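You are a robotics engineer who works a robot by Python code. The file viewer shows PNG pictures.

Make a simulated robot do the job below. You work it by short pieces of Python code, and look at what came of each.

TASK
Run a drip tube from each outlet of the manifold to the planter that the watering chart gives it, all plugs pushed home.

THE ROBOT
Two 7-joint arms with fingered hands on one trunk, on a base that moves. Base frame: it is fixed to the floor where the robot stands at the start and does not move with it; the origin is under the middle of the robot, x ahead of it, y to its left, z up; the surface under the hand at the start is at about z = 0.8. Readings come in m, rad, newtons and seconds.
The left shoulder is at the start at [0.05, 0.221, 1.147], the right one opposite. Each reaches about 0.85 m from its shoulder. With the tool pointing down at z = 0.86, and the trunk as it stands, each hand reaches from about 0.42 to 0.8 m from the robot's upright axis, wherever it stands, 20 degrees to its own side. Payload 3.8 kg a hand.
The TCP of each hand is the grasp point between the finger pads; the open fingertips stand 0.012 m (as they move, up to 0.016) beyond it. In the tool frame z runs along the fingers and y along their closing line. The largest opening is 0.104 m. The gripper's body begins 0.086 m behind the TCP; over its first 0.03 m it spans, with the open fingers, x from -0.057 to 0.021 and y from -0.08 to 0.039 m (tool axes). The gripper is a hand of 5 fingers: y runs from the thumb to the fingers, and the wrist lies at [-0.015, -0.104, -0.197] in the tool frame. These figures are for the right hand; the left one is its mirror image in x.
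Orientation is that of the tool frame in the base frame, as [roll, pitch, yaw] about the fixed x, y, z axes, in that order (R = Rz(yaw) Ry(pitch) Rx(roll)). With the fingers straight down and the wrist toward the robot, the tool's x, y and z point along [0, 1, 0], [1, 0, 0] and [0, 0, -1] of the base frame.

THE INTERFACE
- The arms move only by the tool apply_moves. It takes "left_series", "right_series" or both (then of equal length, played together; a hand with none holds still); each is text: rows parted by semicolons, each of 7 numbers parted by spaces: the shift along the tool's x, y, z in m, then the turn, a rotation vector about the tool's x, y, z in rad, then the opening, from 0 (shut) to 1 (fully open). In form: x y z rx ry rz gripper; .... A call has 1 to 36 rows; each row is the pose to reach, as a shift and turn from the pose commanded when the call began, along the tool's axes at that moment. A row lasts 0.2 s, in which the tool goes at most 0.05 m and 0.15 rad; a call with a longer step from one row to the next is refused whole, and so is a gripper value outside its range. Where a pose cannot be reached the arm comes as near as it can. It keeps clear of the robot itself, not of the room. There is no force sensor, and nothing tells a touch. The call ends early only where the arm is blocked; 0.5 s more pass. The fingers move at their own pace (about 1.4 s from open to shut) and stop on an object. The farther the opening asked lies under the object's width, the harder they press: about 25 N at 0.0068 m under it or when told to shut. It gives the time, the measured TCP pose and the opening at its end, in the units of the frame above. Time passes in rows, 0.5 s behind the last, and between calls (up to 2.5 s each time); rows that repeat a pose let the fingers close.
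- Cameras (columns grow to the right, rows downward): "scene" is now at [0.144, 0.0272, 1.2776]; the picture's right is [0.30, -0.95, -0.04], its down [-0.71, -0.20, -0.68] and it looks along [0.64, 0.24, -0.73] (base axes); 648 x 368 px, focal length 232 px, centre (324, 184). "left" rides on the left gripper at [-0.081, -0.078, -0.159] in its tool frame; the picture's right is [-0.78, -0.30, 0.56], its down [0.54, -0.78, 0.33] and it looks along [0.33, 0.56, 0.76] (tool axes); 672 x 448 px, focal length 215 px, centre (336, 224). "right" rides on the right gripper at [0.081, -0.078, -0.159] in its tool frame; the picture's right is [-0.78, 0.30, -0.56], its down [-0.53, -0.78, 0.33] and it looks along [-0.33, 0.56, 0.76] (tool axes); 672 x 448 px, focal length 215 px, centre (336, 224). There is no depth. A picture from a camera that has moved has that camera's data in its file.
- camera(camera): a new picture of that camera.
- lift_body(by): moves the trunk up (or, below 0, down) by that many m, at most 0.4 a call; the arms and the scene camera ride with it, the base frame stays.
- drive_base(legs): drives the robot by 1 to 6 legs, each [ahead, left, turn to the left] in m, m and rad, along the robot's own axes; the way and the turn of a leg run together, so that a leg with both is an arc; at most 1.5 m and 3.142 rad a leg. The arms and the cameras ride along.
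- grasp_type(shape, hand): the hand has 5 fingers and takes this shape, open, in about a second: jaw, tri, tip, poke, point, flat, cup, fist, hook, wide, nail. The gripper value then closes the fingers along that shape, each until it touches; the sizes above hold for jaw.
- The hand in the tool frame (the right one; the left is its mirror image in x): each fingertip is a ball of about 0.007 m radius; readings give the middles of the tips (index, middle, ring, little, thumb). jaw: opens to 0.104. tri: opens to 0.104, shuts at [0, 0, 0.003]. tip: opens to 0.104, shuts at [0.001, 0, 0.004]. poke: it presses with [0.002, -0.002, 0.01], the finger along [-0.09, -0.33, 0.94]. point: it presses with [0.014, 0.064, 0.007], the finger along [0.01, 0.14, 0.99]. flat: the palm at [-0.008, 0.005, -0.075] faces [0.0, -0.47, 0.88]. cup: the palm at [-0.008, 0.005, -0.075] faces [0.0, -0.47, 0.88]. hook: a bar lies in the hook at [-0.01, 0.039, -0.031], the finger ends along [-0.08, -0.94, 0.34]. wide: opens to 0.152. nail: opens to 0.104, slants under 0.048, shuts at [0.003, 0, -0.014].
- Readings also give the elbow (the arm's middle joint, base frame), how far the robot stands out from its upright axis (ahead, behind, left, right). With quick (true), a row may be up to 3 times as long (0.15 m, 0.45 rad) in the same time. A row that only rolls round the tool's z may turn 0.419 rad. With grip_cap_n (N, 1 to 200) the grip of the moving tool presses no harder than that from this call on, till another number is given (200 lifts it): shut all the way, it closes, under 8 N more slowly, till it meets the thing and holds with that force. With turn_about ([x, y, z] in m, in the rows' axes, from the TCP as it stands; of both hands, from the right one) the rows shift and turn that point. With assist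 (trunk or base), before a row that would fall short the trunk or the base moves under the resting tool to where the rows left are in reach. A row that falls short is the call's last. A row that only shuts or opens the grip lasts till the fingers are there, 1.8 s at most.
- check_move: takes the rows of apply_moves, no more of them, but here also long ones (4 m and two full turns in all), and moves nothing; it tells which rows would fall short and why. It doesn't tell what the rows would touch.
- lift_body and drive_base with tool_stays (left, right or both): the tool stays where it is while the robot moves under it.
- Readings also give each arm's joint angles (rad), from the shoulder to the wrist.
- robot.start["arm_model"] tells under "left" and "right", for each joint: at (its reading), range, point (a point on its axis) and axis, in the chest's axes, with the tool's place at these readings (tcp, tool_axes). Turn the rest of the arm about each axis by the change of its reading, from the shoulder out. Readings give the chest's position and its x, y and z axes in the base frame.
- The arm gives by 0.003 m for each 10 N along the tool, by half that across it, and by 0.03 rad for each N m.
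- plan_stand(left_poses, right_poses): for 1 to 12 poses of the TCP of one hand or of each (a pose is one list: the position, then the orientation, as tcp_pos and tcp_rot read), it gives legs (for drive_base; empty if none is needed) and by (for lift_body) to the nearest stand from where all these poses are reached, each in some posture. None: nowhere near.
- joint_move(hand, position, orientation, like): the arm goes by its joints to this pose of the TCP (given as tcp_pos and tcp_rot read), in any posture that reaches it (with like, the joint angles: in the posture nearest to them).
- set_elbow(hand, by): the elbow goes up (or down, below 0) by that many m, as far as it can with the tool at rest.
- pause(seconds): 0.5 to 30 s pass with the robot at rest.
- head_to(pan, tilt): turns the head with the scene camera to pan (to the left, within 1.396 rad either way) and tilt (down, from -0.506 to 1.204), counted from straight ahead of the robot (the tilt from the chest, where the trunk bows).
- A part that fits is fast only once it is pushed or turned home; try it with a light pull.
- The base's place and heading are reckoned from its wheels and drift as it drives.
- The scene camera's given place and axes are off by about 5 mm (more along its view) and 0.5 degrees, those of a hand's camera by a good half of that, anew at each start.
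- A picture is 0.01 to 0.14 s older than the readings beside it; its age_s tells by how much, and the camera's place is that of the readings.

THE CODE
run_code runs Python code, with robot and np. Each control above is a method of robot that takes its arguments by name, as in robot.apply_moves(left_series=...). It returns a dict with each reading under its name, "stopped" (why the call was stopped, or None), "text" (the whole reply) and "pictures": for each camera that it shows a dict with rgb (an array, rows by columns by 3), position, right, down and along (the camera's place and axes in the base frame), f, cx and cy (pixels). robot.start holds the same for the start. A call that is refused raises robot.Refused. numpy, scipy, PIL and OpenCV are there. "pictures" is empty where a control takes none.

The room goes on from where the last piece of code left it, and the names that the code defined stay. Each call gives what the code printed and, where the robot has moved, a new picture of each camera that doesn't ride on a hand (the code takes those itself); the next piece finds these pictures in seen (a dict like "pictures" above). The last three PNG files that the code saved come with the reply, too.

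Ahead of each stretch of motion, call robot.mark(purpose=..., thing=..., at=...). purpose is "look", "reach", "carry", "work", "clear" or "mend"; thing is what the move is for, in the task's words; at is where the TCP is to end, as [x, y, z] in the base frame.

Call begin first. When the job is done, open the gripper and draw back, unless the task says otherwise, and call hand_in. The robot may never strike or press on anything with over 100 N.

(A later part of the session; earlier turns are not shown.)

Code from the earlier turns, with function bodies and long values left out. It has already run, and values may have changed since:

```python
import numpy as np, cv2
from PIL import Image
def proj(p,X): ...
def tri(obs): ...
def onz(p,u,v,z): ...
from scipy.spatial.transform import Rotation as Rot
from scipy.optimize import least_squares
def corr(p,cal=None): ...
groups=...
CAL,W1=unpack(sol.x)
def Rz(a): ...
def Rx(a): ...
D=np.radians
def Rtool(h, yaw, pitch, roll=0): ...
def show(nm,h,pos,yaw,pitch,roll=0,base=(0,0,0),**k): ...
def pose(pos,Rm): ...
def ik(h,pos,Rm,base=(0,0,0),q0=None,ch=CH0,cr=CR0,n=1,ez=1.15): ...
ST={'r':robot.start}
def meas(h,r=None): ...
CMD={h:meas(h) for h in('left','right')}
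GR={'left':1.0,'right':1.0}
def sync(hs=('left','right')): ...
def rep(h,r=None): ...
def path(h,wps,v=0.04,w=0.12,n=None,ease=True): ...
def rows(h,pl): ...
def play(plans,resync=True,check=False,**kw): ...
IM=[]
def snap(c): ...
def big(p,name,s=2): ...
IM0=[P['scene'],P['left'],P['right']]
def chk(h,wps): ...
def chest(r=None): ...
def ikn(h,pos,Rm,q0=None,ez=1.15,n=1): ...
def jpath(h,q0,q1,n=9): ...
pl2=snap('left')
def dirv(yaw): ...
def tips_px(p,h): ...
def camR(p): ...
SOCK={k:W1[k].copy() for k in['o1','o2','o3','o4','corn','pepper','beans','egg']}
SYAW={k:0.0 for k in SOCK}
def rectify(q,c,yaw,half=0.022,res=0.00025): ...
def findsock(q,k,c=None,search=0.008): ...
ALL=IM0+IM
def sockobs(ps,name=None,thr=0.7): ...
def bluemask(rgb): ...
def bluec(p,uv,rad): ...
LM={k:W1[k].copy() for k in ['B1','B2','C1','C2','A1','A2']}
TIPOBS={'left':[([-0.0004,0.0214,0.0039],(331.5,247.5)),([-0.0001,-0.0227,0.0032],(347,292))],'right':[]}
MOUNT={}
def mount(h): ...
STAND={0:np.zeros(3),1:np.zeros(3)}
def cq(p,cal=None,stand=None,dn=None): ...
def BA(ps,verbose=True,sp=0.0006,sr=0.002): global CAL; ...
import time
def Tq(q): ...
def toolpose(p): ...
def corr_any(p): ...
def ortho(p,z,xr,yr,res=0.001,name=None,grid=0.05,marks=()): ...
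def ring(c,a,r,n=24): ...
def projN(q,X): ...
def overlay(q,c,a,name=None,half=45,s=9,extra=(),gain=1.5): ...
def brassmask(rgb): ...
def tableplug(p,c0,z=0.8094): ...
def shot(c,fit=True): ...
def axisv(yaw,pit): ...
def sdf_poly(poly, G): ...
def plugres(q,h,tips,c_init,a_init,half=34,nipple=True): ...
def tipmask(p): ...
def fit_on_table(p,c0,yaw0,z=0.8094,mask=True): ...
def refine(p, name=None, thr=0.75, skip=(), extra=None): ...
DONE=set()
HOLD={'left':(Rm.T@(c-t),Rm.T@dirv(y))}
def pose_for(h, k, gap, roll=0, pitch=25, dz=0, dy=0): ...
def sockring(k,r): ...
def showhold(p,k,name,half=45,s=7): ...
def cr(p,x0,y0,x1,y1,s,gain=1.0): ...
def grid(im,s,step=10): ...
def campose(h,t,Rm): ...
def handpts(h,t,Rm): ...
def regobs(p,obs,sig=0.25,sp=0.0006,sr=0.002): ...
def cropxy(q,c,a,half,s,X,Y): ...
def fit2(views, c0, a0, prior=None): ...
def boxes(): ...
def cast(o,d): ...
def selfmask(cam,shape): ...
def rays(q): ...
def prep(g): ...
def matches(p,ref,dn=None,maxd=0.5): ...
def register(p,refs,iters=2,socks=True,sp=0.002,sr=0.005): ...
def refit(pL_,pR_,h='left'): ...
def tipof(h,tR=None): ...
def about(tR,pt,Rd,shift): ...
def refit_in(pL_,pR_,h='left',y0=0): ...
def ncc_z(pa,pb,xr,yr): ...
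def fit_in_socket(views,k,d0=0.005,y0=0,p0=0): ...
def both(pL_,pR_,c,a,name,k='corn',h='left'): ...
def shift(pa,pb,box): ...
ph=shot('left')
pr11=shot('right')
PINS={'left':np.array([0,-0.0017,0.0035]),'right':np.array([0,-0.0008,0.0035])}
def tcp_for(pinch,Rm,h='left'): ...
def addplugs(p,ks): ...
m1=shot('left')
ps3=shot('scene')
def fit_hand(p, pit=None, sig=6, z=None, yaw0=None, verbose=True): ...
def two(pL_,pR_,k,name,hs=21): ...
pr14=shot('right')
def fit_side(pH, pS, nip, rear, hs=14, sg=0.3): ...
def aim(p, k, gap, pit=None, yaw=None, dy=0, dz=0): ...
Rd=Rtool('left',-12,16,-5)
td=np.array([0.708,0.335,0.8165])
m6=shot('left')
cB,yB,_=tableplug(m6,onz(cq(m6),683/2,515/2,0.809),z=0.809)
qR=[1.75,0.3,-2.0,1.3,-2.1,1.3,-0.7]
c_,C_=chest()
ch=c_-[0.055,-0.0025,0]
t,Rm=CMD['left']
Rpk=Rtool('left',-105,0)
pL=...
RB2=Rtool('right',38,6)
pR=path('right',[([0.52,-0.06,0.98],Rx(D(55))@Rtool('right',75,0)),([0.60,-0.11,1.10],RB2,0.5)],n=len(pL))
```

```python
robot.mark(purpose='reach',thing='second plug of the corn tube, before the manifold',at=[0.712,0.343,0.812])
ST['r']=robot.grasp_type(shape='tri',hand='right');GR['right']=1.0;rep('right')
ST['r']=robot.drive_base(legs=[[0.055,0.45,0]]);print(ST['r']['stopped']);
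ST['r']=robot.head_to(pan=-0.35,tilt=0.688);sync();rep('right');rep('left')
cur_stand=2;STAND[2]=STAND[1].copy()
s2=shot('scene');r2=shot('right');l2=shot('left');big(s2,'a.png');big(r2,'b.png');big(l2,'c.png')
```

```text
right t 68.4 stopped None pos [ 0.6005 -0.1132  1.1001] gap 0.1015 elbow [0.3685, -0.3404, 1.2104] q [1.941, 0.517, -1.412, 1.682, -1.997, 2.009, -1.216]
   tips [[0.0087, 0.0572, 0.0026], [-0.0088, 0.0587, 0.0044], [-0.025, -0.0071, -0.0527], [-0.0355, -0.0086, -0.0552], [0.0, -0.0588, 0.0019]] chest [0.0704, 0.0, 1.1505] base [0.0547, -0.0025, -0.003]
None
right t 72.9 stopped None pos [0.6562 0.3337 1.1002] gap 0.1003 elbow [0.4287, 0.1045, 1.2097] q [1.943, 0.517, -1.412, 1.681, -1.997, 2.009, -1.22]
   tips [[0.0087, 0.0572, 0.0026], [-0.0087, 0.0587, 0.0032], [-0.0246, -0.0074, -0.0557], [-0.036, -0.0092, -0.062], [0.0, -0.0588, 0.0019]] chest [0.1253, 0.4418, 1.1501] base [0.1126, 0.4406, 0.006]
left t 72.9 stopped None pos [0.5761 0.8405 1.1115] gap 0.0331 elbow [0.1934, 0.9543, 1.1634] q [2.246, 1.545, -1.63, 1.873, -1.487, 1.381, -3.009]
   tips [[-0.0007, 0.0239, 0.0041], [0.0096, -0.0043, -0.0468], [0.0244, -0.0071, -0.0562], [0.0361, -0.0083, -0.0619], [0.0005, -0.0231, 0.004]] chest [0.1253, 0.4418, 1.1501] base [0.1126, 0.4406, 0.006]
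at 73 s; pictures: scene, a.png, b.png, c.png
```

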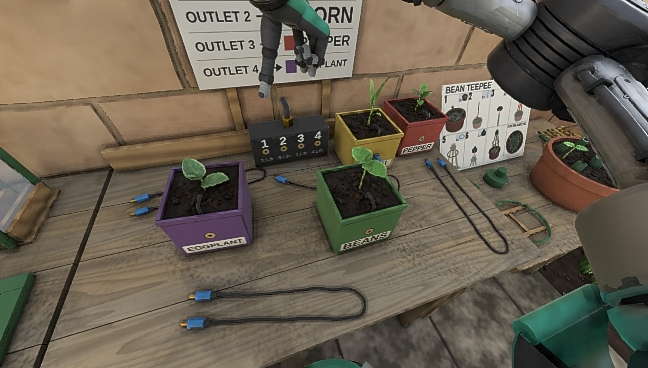

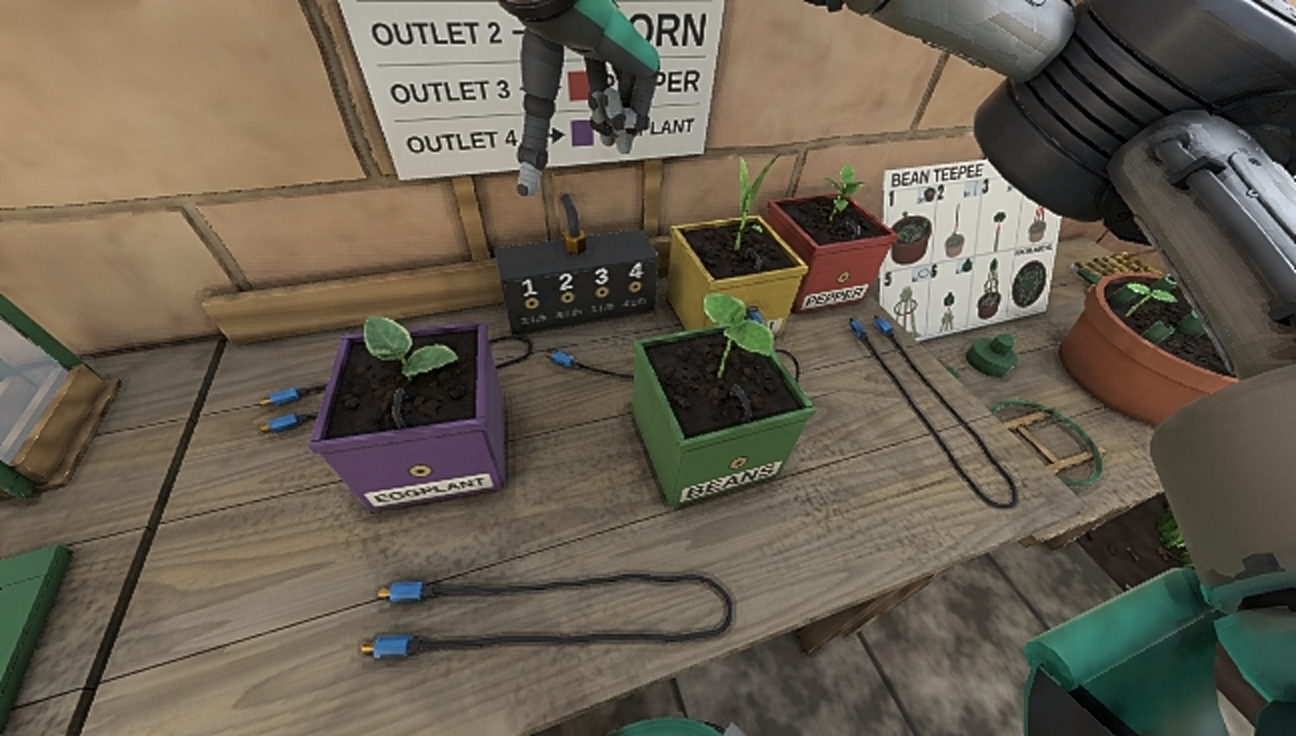

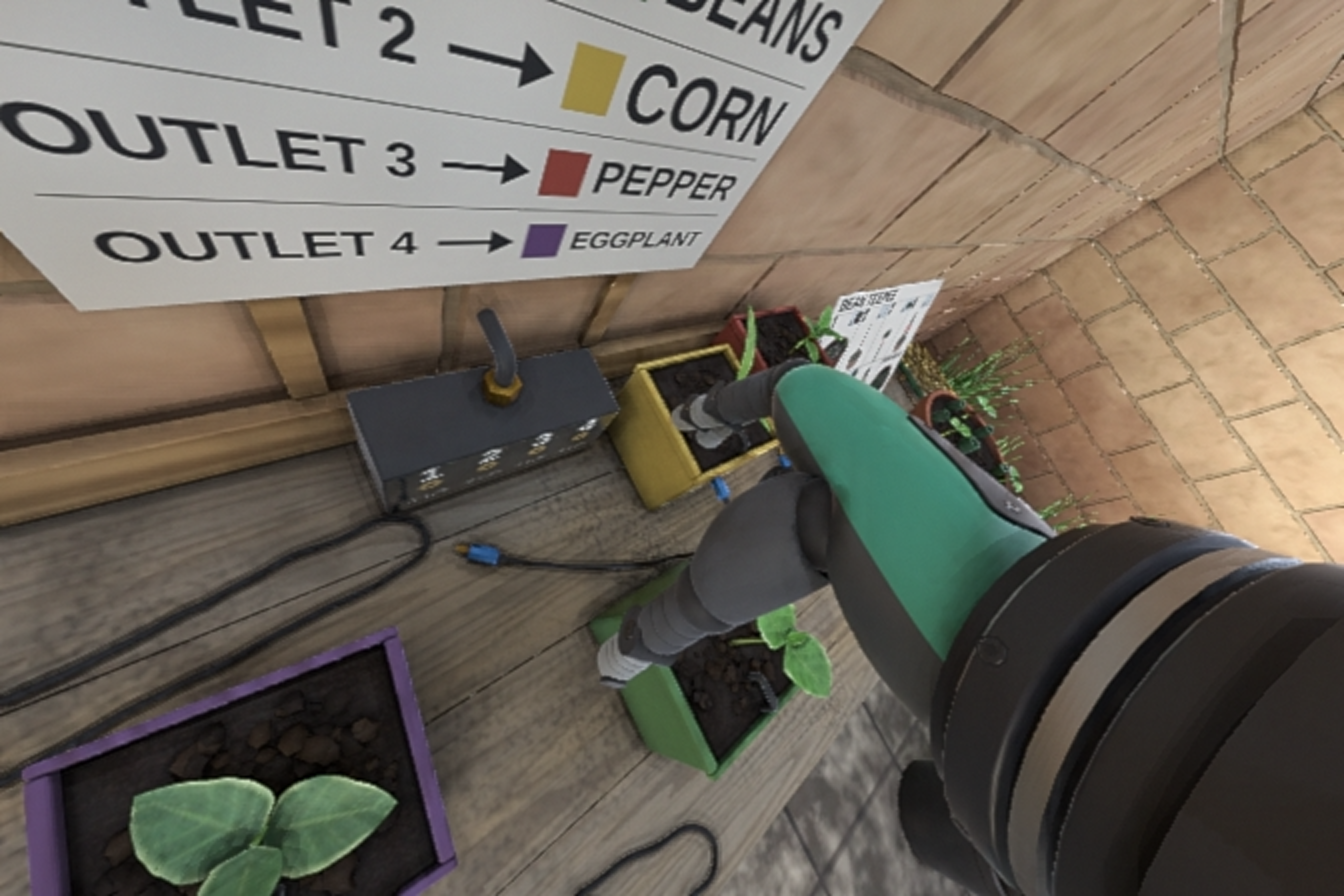

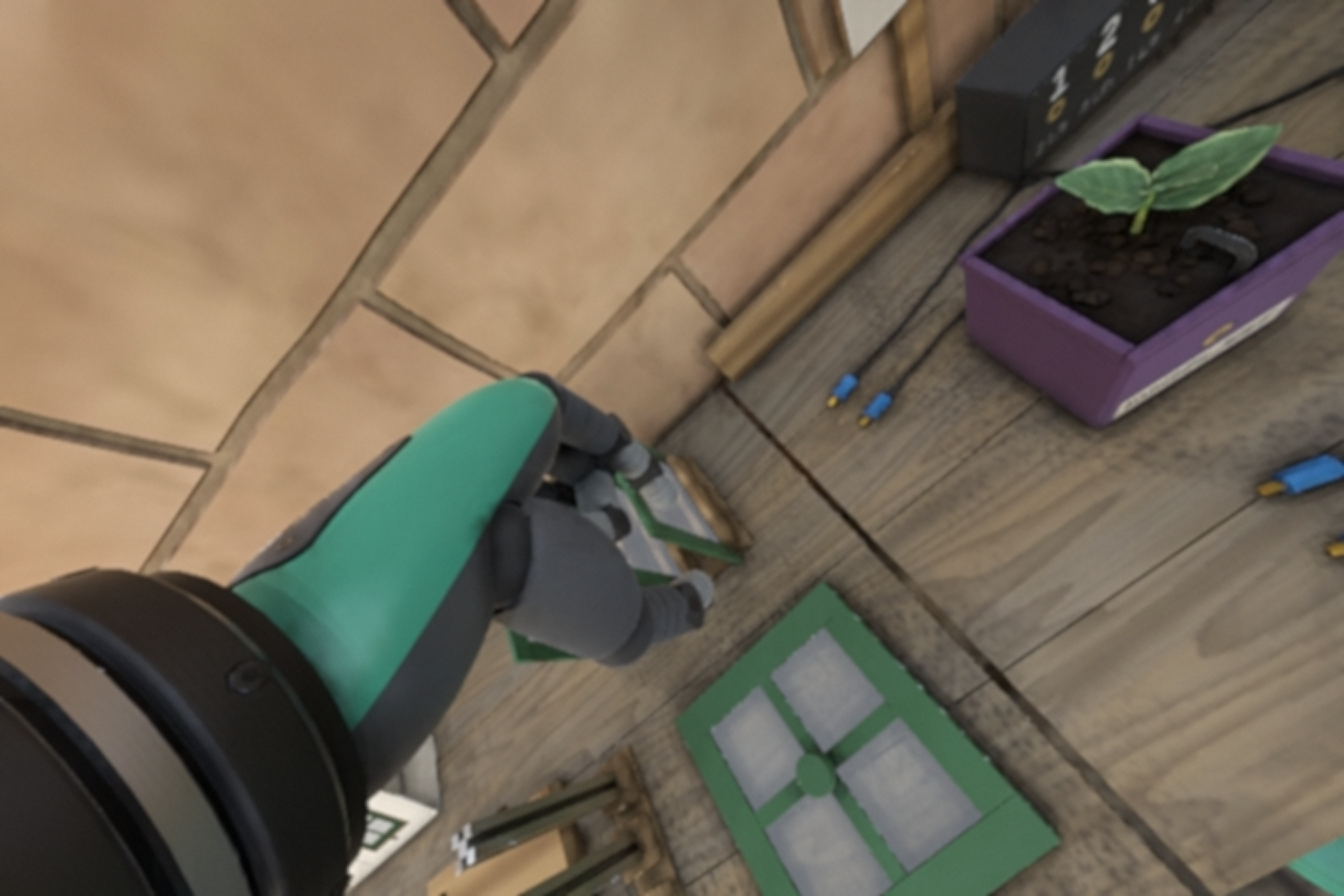

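```python
LM['D1']=np.array([0.693,0.686,0.809]);LM['D2']=np.array([0.736,0.691,0.809])
groups[2]=groups[2]+['D1','D2']
def standfit(p,st,ks=None):
    q=cq(p);obs={}
    for k in ks or SOCK:
        if k in DONE:continue
        o=findsock(q,k,search=0.02)
        if o is not None and o[1]>0.8:obs[k]=o[0]
    def f(s):
        q=cq(p,stand={**STAND,st:s});return np.concatenate([(proj(q,SOCK[k])-obs[k]) for k in obs])
    so=least_squares(f,STAND[st],x_scale=0.001,loss='soft_l1');STAND[st]=so.x;print(list(obs),(so.x*1000).round(1),so.fun.round(2))
standfit(s2,2)
for p,ks in[(s2,['A1','A2','C1','C2','D1','D2']),(r2,[]),(l2,['D1','D2'])]:
    refine(p,skip=('egg',) if p is l2 else ())
    if ks:addplugs(p,ks)
for p in(m1,m6):
    for k in('D1','D2'):p['obs'][k]=bluec(p,proj(cq(p),LM[k]),8)
LM['Bx']=onz(cq(s2),562/2,358/2,0.809)
for p in(s2,r2):p['obs']['Bx']=bluec(p,proj(cq(p),LM['Bx']),8)
groups[2]+=['Bx']
def addobs(p,d):
    for k,(u,v) in d.items():p['obs'][k]=np.array([u/2,v/2])
addobs(s2,{'eggFL':(310,446),'eggFR':(488,413),'eggBR':(487,323),'beanFL':(680,444),'beanFR':(817,408),'beanBL':(634,342),'cornFL':(714,288),'cornBL':(669,225)})
addobs(r2,{'eggBR':(395,628),'cornBL':(638,366),'cornFL':(697,482)})
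BAset=ALL+[ph,pr11,m1,m6,pr14,ps3,s2,r2,l2]
for p in BAset:
    if p is pr14:p['obs'].pop('o2',None)
t0=time.time();BA(BAset);print(time.time()-t0)
print({k:LM[k].round(4).tolist() for k in LM if k.startswith('egg')})
```

```text
['o1', 'o2', 'o3', 'o4', 'pepper', 'beans', 'egg'] [-2.5 -5.7  0.2] [-0.01  0.21  0.    0.2   0.01  0.05  0.02 -0.03  0.24 -0.26  0.18 -0.22
 -0.34 -0.09]
reg ['o1', 'o2', 'o3', 'o4', 'pepper', 'beans', 'egg'] dn [-0.1 -0.2 -0.3 -0.2  0.3 -0.7] res px [-0.05  0.22  0.02  0.15  0.    0.09 -0.    0.04  0.2  -0.18  0.1  -0.17
 -0.35 -0.14]
dn [-0.1 -0.2 -0.5 -0.2  0.3 -0.8] res [-0.1  0.9  0.1  0.6  0.1  0.4  0.   0.2  0.7 -0.7  0.3 -0.8 -1.2 -0.7
  0.3  0.1 -0.2  0.2  0.8  0.1  0.4 -0.3 -0.9  0.2 -0.7  0.2]
reg ['o1', 'o2', 'o3', 'o4'] dn [ 0.3  0.2  0.1 -0.8  1.9 -0.5] res px [ 0.02  0.03  0.05  0.05 -0.02  0.02  0.04 -0.04]
reg ['o1', 'o2', 'o3'] dn [-0.3  0.2  0.2 -0.8 -1.8 -0.5] res px [-0.15  0.21 -0.13  0.09  0.19 -0.3 ]
dn [-0.5  0.3  0.1 -0.7 -1.9 -0.2] res [-0.5  0.7 -0.4  0.2  0.8 -1.3 -1.8  1.8 -1.2  1.6]
cost 55.6 n 677
{'scene': [-3.3, -1.6, 6.0, 0.2, -0.0, -12.1], 'left': [1.7, -2.2, 6.0, 2.7, -0.3, -4.2], 'right': [-0.5, 2.7, -1.5, -0.1, 1.6, -0.7]} {0: [0.0, 0.0, 0.0], 1: [-0.2, 0.1, 1.1], 2: [-2.8, -5.4, 0.8]}
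{'o1': [0.778, 0.3761, 0.855], 'o2': [0.7781, 0.3263, 0.855], 'o3': [0.7783, 0.2764, 0.855], 'o4': [0.7785, 0.2265, 0.8551], 'corn': [0.6711, 0.0939, 0.8635], 'pepper': [0.7105, -0.0863, 0.864], 'beans': [0.4619, 0.2166, 0.8635], 'egg': [0.5438, 0.5197, 0.8633]}
{'B1': [0.5919, 0.0096, 0.8092], 'B2': [0.5641, -0.024, 0.8092], 'C1': [0.6499, -0.0962, 0.8088], 'C2': [0.6453, -0.1396, 0.8091], 'A1': [0.4546, 0.5468, 0.8092], 'A2': [0.4125, 0.5586, 0.8092], 'D1': [0.6934, 0.681, 0.8093], 'D2': [0.7364, 0.6865, 0.8092], 'Bx': [0.708, 0.3516, 0.8092]}
left [-0.3 -0.3  0.6  0.2 -0.3  0.3] [0.08 0.01 0.06]
left [ 0.   0.2 -0.5  0.6 -0.4  0.5] [0.07 0.24]
right [-0.4  0.1  0.  -0.3 -1.7  0.2] [0.08]
left [ 0.5 -0.4 -0.1 -0.3  1.  -1.9] [0.07 0.04 0.06 0.04]
left [-0.4  0.4  0.2 -2.1 -0.4 -0.7] [0.11 0.11 0.04 0.01]
right [ 0.5 -0.1 -0.3  0.7  2.   0.3] [0.08]
scene [-0.  -0.  -0.1 -0.2  0.   0.5] [0.09 0.03 0.07 0.07 0.05 0.13]
scene [ 0.  -0.1  0.3  0.5  0.3 -1. ] [0.17 0.1  0.08 0.1  0.12 0.09 0.1 ]
right [ 0.3  0.1  0.1 -0.3  1.4 -0.3] [0.18 0.08 0.09 0.13]
left [-0.3  0.2 -0.1  0.3 -0.4  0.2] [0.08 0.1  0.21]
left [array([ 0.8, -0.1]), array([-0.2,  0.4])]
right []
9.406139135360718
{'eggFR': [0.5426, 0.4479, 0.9246], 'eggFL': [0.5532, 0.5889, 0.9246], 'eggBR': [0.6738, 0.4359, 0.9246]}
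at 73 s; pictures: none, as the robot has not moved
```

```python
SYAW['egg']=-4.7
cB,yB,_=tableplug(r2,LM['Bx'],z=0.809);cB,yB,cost=fit_on_table(r2,cB,yB,z=0.809,mask=False);print(cB,yB,cost)
def wmeas(h):
    t,Rm=meas(h);s=STAND[cur_stand];return Rz(s[2])@t+[s[0],s[1],0],Rz(s[2])@Rm
def sync(hs=('left','right')):
    for h in hs: CMD[h]=wmeas(h)
def play(plans,resync=False,check=False,quiet=False,**kw):
    N=max(len(p) for p in plans.values());plans={h:p+[p[-1]]*(N-len(p)) for h,p in plans.items()}
    a={h+'_series':rows(h,p) for h,p in plans.items()}
    if check:
        tx=robot.check_move(**a)['text']
        if not tx.startswith('every row'): print(tx);raise RuntimeError('not in reach')
    r=robot.apply_moves(**a,**kw);ST['r']=r
    for h,p in plans.items():
        CMD[h]=(p[-1][0],p[-1][1]);GR[h]=p[-1][2];m=wmeas(h)
        print(h,N,'rows; err mm',((m[0]-CMD[h][0])*1000).round(1),'deg',np.degrees(Rot.from_matrix(m[1]@CMD[h][1].T).as_rotvec()).round(2))
        if not quiet:rep(h)
        if resync or r['stopped']: CMD[h]=m
    if r['stopped']: print(r['text'])
    return r
sync();PINS['right']=np.array([0,0,0.0033])
Rg=Rtool('right',yB,6);hover=tcp_for(cB+[0,0,0.03],Rg,'right')
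play({'right':path('right',[(hover+[-0.005,0,0.12],Rg,0.45),(hover,Rg,0.3)])},check=True)
h1=shot('right');refine(h1);big(h1,'a.png')
def tipsov(p,c,a,name,half=45,s=7):
    h=p['cam'];t,Rm=toolpose(p);tp=np.array(p['st'][h+'_fingertips']);q=cq(p)
    print('crop origin',(proj(q,c+a*0.008)-half).astype(int))
    return overlay(q,c,a,name=name,half=half,s=s,gain=1.3,extra=[(ring(t+Rm@tp[i],q['along'],0.007),(0,255,0)) for i in(0,1,4)])
tipsov(h1,cB,dirv(yB),'b.png');
```

```text
[0.70907723 0.35187916 0.809     ] 50.52961614051329 57.04431308018549
right 9 rows; err mm [-0.5 -1.8 -0.8] deg [-0.45 -0.12 -0.27]
right t 75.1 stopped None pos [0.7114 0.3546 0.8415] gap 0.0292 elbow [0.4423, 0.1267, 1.1255] q [1.669, 0.438, -1.822, 1.539, -2.267, 1.421, -1.154]
   tips [[0.0088, 0.0211, 0.0027], [-0.0094, 0.0216, 0.0027], [-0.0251, -0.0068, -0.0561], [-0.0357, -0.0079, -0.0621], [0.0013, -0.0194, 0.0017]] chest [0.1239, 0.4418, 1.1501] base [0.1126, 0.4406, 0.006]
reg ['o1', 'o2', 'o3'] dn [-0.3 -0.2 -0.   0.7 -0.7 -0.3] res px [ 0.04 -0.   -0.15  0.03  0.04 -0.07]
crop origin [265 219]
at 75 s; pictures: scene, a.png, b.png
```

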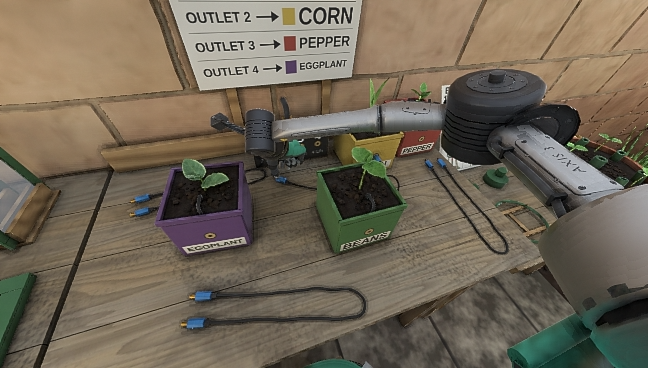

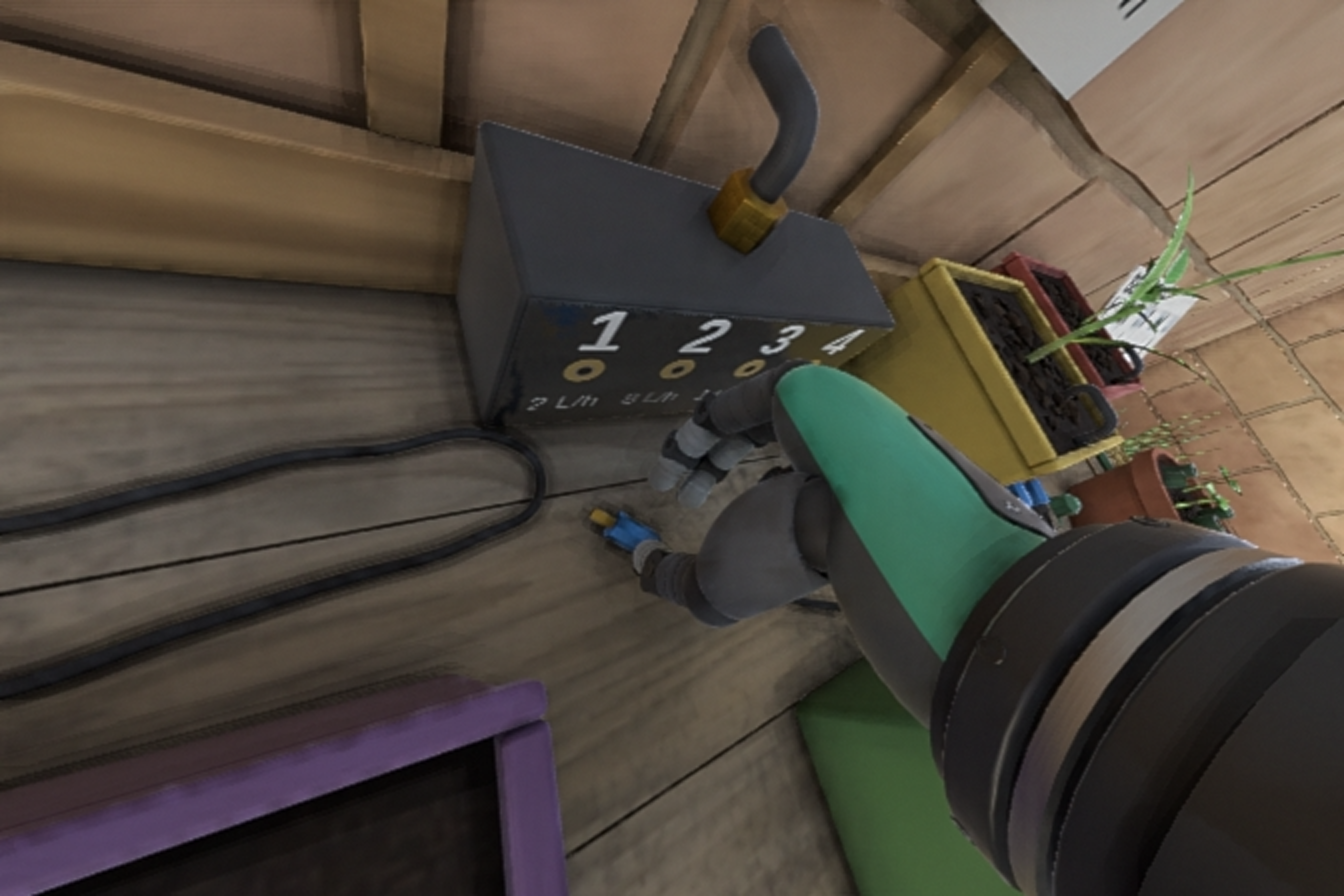

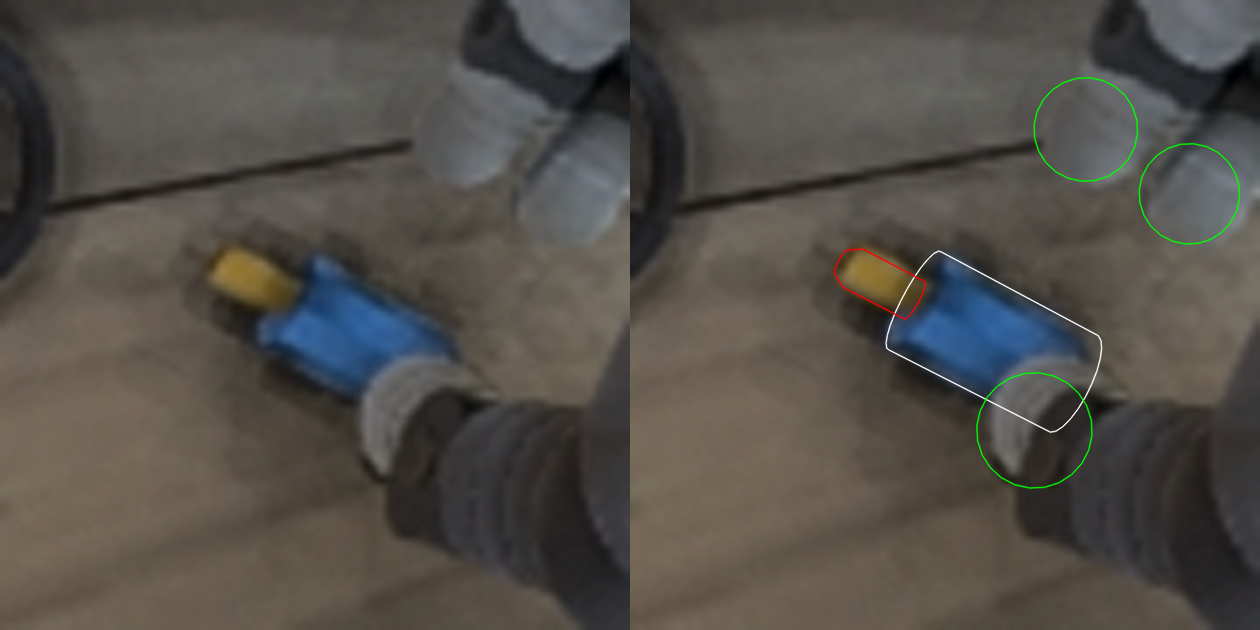

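```python
TIPOBS['right']=[([0.0088,0.0211,0.0027],(265+463/7,219+133/7)),([-0.0094,0.0216,0.0027],(265+570/7,219+194/7)),([0.0013,-0.0194,0.0017],(265+418/7,219+418/7))]
BAset+=[h1];BA(BAset,verbose=False);print({c:(CAL[c]*1000).round(1).tolist() for c in CAL},[(proj(corr(MOUNT['right']),t)-uv).round(1) for t,uv in TIPOBS['right']])
def tipmask(p):
    h=p['cam'];t,Rm=toolpose(p);tp=np.array(p['st'][h+'_fingertips']);s=1 if h=='right' else -1
    th=tp[4];L_=[(tp[0],0.0085),(th,0.0095)]+[(th+k*np.array([-0.001*s,-0.005,-0.008]),0.0115) for k in(1,2,3)]
    if tp[1][2]>-0.01:L_.append((tp[1],0.0085))
    return [(t+Rm@x,r) for x,r in L_]
LB=0.0265
cB,yB,cost=fit_on_table(h1,cB,yB,z=0.8088);print(cB,yB,cost);tipsov(h1,cB,dirv(yB),'b.png')
CMD['right']=toolpose(h1)
Rg=Rtool('right',yB,6);pin=cB-0.0012*dirv(yB);pin[2]=0.8095
pR=path('right',[(tcp_for(pin+[0,0,0.018],Rg,'right'),Rg),(tcp_for(pin,Rg,'right'),Rg)],v=0.011)
pR+=[(pR[-1][0],Rg,0.0)]
play({'right':pR},grip_cap_n=200)
g1=shot('right');refine(g1);c,y,cost=fit_on_table(g1,cB,yB,z=0.8088);t,Rm=toolpose(g1);HOLD['right']=(Rm.T@(c-t),Rm.T@dirv(y));print(c,y,cost,HOLD['right'])
tp=np.array(g1['st']['right_fingertips']);print('tips z',[(t+Rm@tp[i])[2].round(4) for i in(0,1,4)])
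tipsov(g1,c,dirv(y),'a.png');
```

```text
{'scene': [-3.8, -1.6, 6.1, 0.1, 0.2, -11.9], 'left': [1.4, -2.2, 6.1, 2.6, -0.2, -4.0], 'right': [-1.7, 2.9, -1.8, 0.2, 2.8, -0.4]} [array([-0.1, -0.8]), array([-0.6, -0.3]), array([-0.8,  1.4])]
[0.70723565 0.35188701 0.8088    ] 44.7499457055892 15.100836993650557
crop origin [266 220]
right 6 rows; err mm [ 1.4  0.  -0.2] deg [0.04 0.25 0.11]
right t 77.7 stopped None pos [0.7106 0.356  0.8126] gap 0.0124 elbow [0.4452, 0.1404, 1.1117] q [1.613, 0.389, -1.834, 1.464, -2.278, 1.435, -1.066]
   tips [[0.0089, 0.0122, 0.004], [-0.0091, 0.0135, 0.0024], [-0.0246, -0.007, -0.0549], [-0.0357, -0.0079, -0.0621], [0.0001, -0.0123, 0.0026]] chest [0.124, 0.4419, 1.1501] base [0.1126, 0.4406, 0.006]
reg ['o1', 'o2', 'o3', 'o4'] dn [ 0.3  0.6 -0.3  0.1  2.3 -0.8] res px [-0.13  0.17  0.13  0.03 -0.   -0.05  0.09 -0.13]
[0.70679115 0.35168789 0.8088    ] 46.90982215816947 28.02006310792623 (array([-0.00017128, -0.00035786,  0.00403406]), array([ 0.99405921, -0.0364569 ,  0.10255333]))
tips z [np.float64(0.8097), np.float64(0.8095), np.float64(0.8103)]
crop origin [278 213]
at 78 s; pictures: scene, b.png, a.png
```

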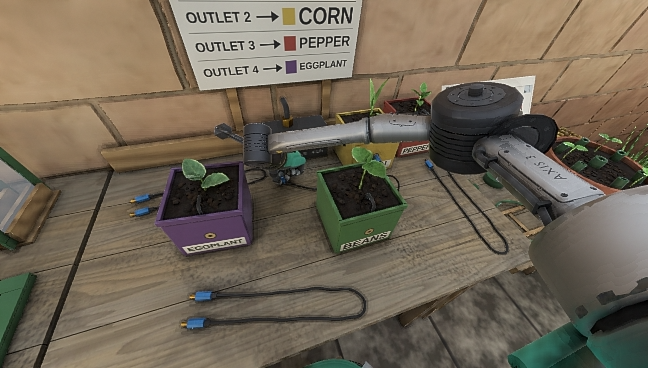

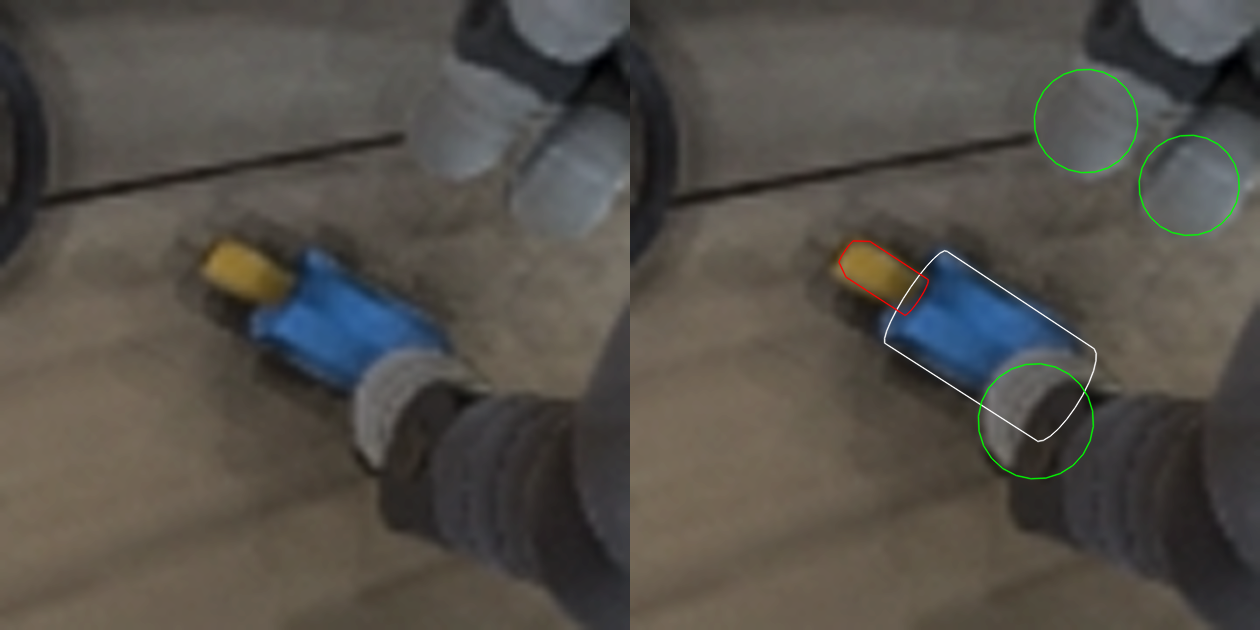

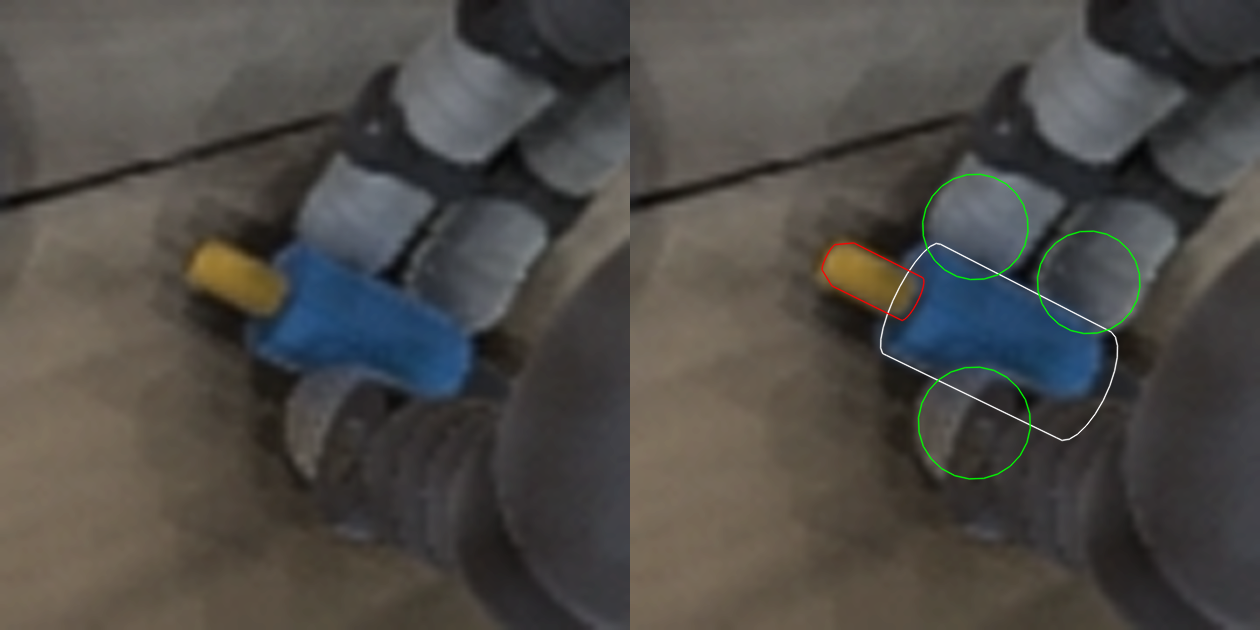

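```python
LB,LN=0.0255,0.0125
c,y,cost=fit_on_table(g1,c+0.001*dirv(y),y,z=0.8088);t,Rm=toolpose(g1);HOLD['right']=(Rm.T@(c-t),Rm.T@dirv(y));print(HOLD['right'],cost)
CMD['right']=(t,Rm)
ps_,Rs_=pose_for('right','o2',0.02,roll=20,pitch=6)
robot.mark(purpose='carry',thing='corn tube plug to outlet 2 of the manifold',at=list(pose_for('right','o2',-LN,roll=20,pitch=6)[0]))
pR=path('right',[(t+[0,0,0.016],Rm),([0.716,0.338,0.85],Rtool('right',18,6,12)),(ps_,Rs_)],v=0.02,w=0.1)
play({'right':pR},check=True)
n1=shot('right');ln1=shot('left');sn1=shot('scene')
register(n1,[g1,h1]);refine(ln1,skip=('egg',));big(n1,'b.png');two(n1,ln1,'o2','a.png',hs=21)
Image.fromarray(np.vstack([grid(cr(g1,290,230,370,290,10,1.5),10),grid(cr(n1,290,230,370,290,10,1.3),10)])).save('c.png')
```

```text
(array([-8.01209749e-05, -7.69926266e-05,  4.04304425e-03]), array([ 0.99337215, -0.05200394,  0.10250541])) 24.183775919168742
right 12 rows; err mm [ 0.8 -3.5 -0.3] deg [ 0.14  0.32 -0.01]
right t 80.5 stopped None pos [0.7361 0.3267 0.8586] gap 0.01 elbow [0.4487, 0.1548, 1.1087] q [1.59, 0.33, -1.569, 1.077, -1.902, 1.655, -0.714]
   tips [[0.0077, 0.0118, 0.0045], [-0.0091, 0.012, 0.0036], [-0.0248, -0.0054, -0.0644], [-0.0367, -0.0054, -0.0704], [0.0002, -0.0118, 0.0017]] chest [0.1241, 0.4418, 1.1501] base [0.1126, 0.4406, 0.006]
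register [47, 33] med px 2.01 dn [-0.3 -0.1  1.9 -7.4  6.1 -0.8]
reg ['o1', 'o2'] dn [-0.   0.   0.  -0.1 -0.3 -0.1] res px [-0.02  0.01  0.01 -0.01]
tip rel socket mm: along -19.6 left -2.1 up -1.4 yaw -0.3 pitch -0.7
at 81 s; pictures: scene, b.png, a.png, c.png
```

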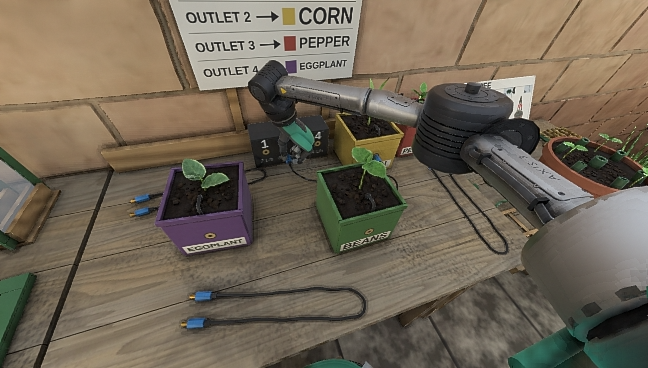

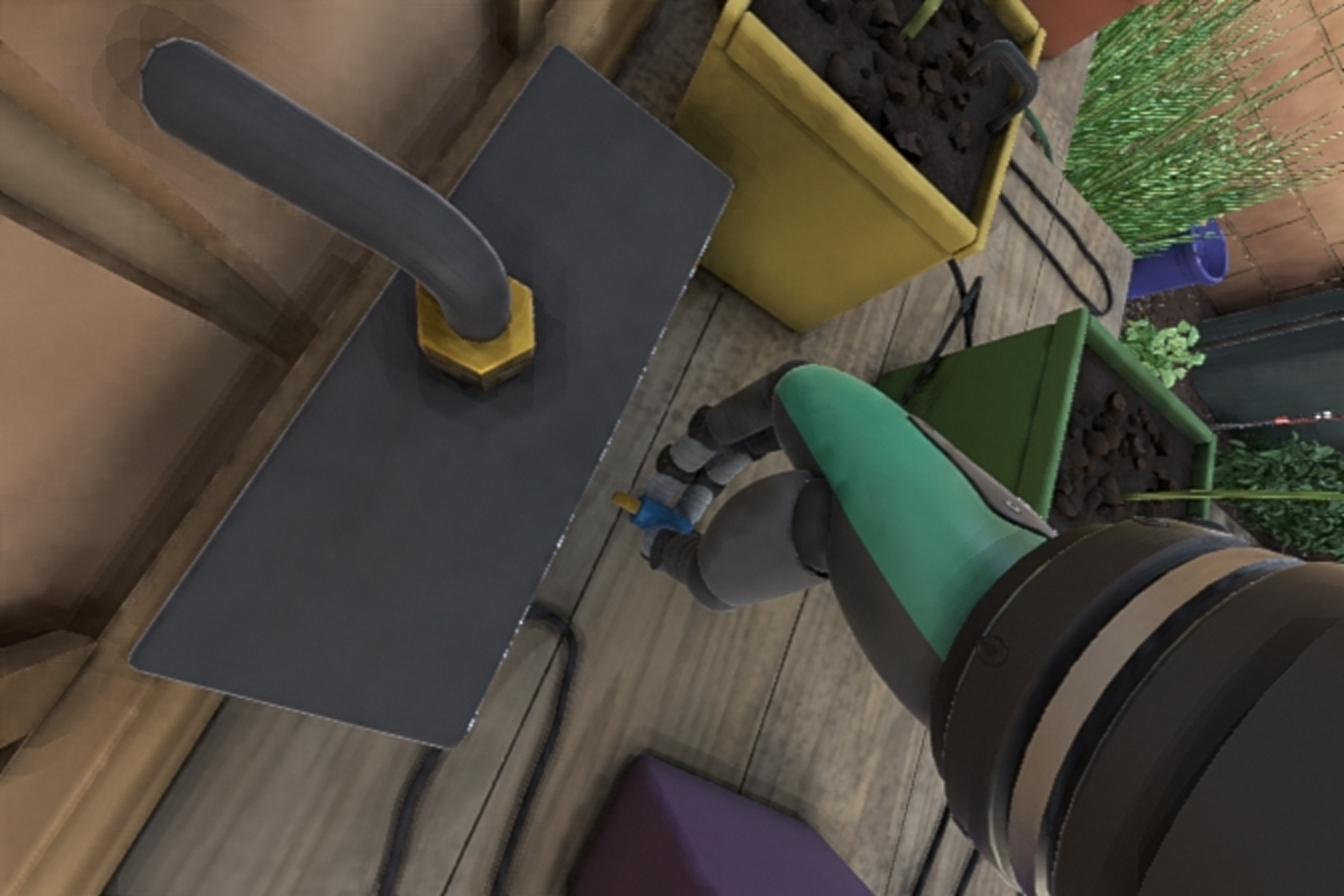

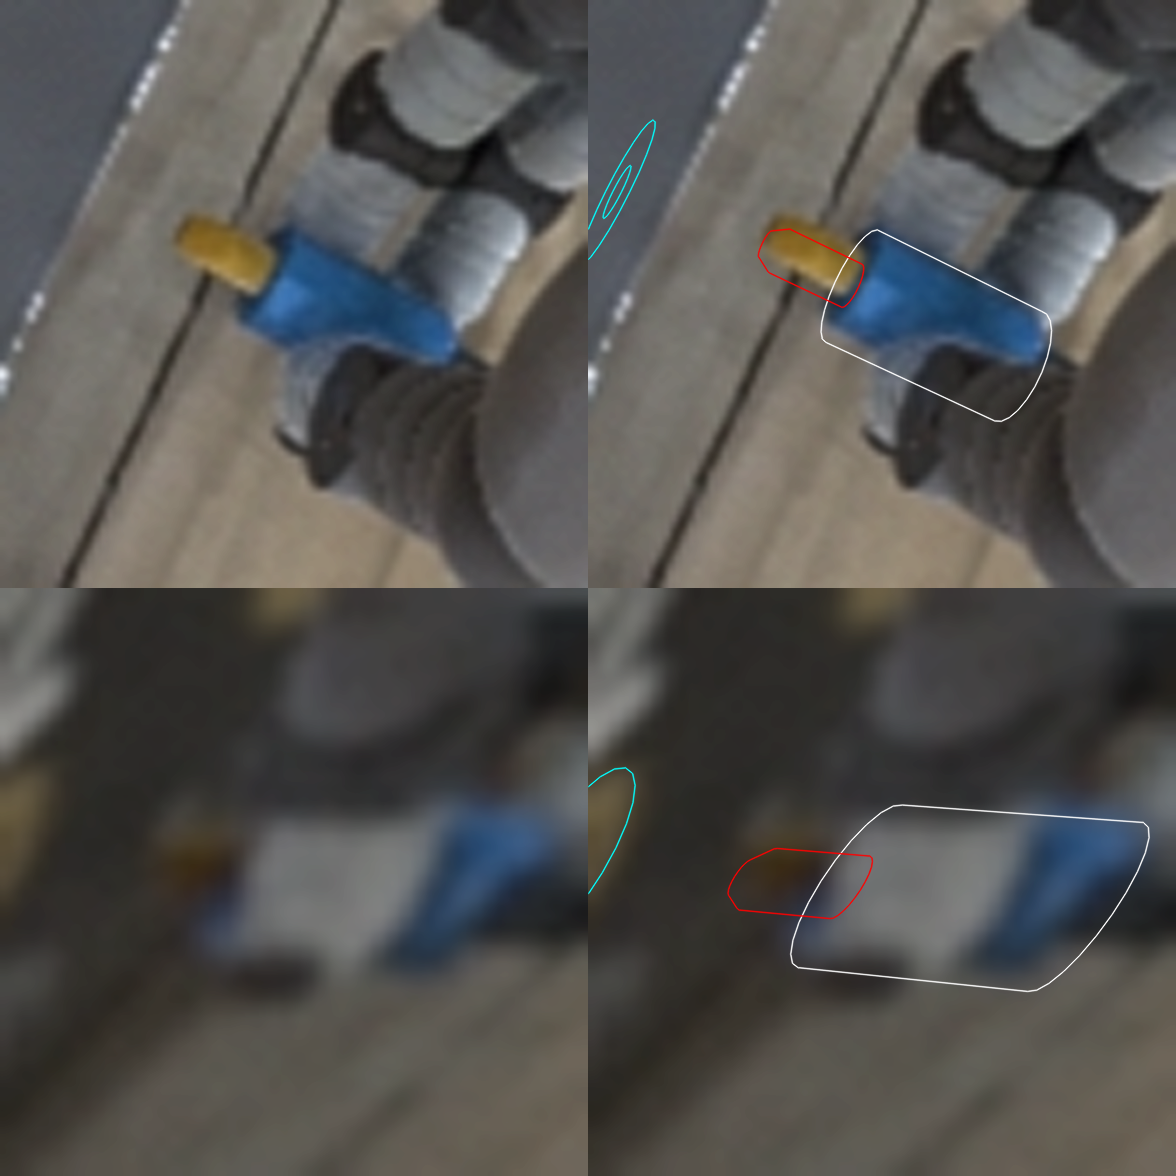

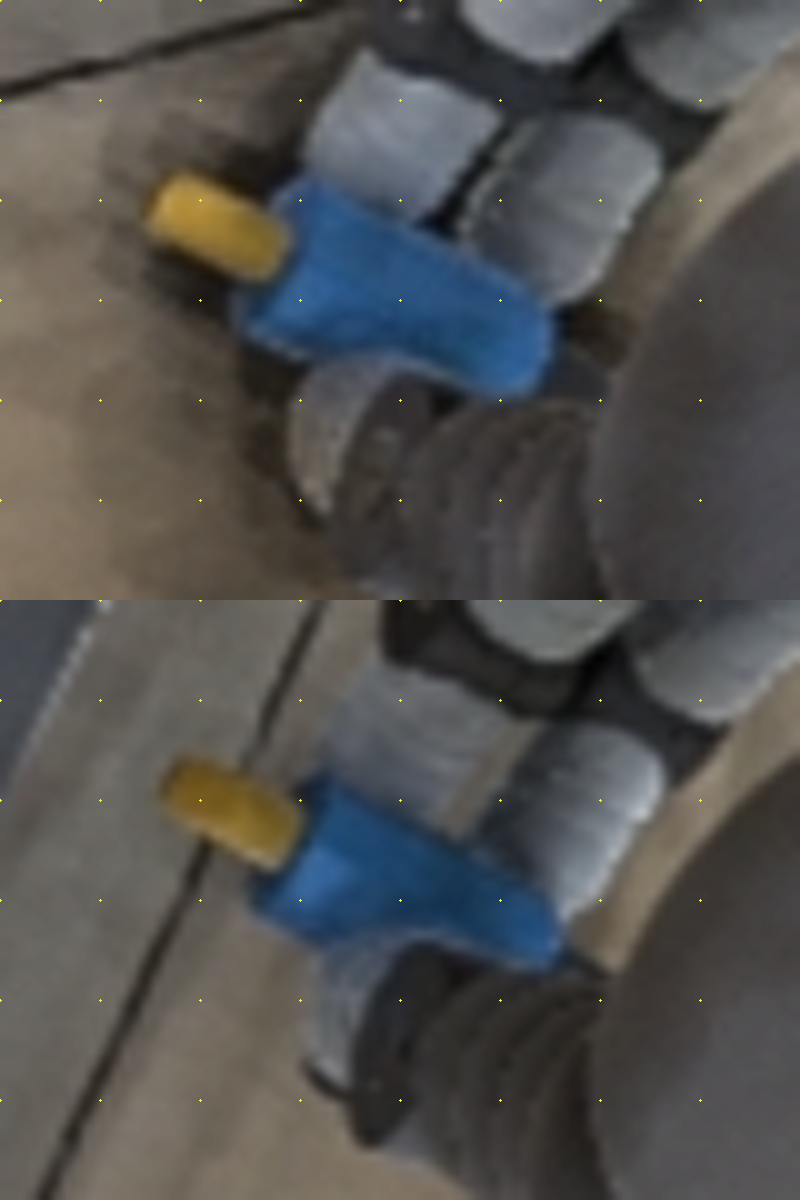

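```python
from scipy.ndimage import map_coordinates
def edgeobs(q,A,B,n=30,rad=5,mask=None,inward=None):
    # subpixel colour edges near the projected segment A-B; returns 3D samples, image normal, offset point
    X=A+(B-A)*np.linspace(0.08,0.92,n)[:,None];X=X[(X-q['position'])@q['along']>0.03]
    if len(X)<2:return []
    U=projN(q,X);d=U[-1]-U[0];d/=np.linalg.norm(d);nr=np.array([-d[1],d[0]]);im=np.log(q['rgb'].astype('f4')+12);H,Wd=im.shape[:2];out=[]
    s=np.arange(-rad,rad+.01,0.25)
    for x,u in zip(X,U):
        if not(8<u[0]<Wd-8 and 8<u[1]<H-8):continue
        if mask is not None and not mask[int(u[1]),int(u[0])]:continue
        pr_=0
        for o in(-2,-1,0,1,2):
            pp=u+o*d+s[:,None]*nr-0.5;pr_=pr_+np.stack([map_coordinates(im[...,c],[pp[:,1],pp[:,0]],order=1) for c in range(3)],1)/5
        ch=np.stack([pr_[:,0]-pr_[:,2],pr_[:,1]-pr_[:,2],0.35*pr_.mean(1)],1)
        g=np.linalg.norm(ch[8:]-ch[:-8],axis=1);i=g.argmax()
        if g[i]<0.07 or i in(0,len(g)-1):continue
        w=np.clip(g-0.6*g[i],0,None)*(abs(np.arange(len(g))-i)<7);out.append((x,nr,u+nr*(w@s[4:-4])/w.sum()))
    return out
MAN=np.array([0.778,0.853,0.1925,0.4105,0.900])
def mancorners(M=None):
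    x0,x1,y0,y1,z=MAN if M is None else M;yw=np.arctan2(SOCK['o4'][0]-SOCK['o1'][0],SOCK['o1'][1]-SOCK['o4'][1]);c=np.array([x0,(y0+y1)/2,z])
    return [c+Rz(yw)@(np.array(v)-c) for v in([x0,y0,z],[x1,y0,z],[x1,y1,z],[x0,y1,z])]
def draw_edges(p,segs,name,s=2):
    q=cq(p);im=cv2.resize(p['rgb'],None,fx=s,fy=s,interpolation=cv2.INTER_CUBIC).copy()
    for A,B in segs:
        for x,nr,u in edgeobs(q,A,B,mask=selfmask(p['cam'],p['rgb'].shape[:2])):cv2.circle(im,tuple((u*s).astype(int).tolist()),2,(255,0,0),-1)
        u=(projN(q,np.array([A,B]))*s).astype(int);cv2.line(im,tuple(u[0].tolist()),tuple(u[1].tolist()),(0,255,255),1)
    Image.fromarray(im).save(name)
n1['dn']=np.zeros(6)
C=mancorners();segs=[(C[i],C[(i+1)%4]) for i in range(4)]
draw_edges(n1,segs,'a.png');draw_edges(g1,segs,'b.png');draw_edges(m1,segs,'c.png')
```

```text
at 81 s; pictures: a.png, b.png, c.png
```

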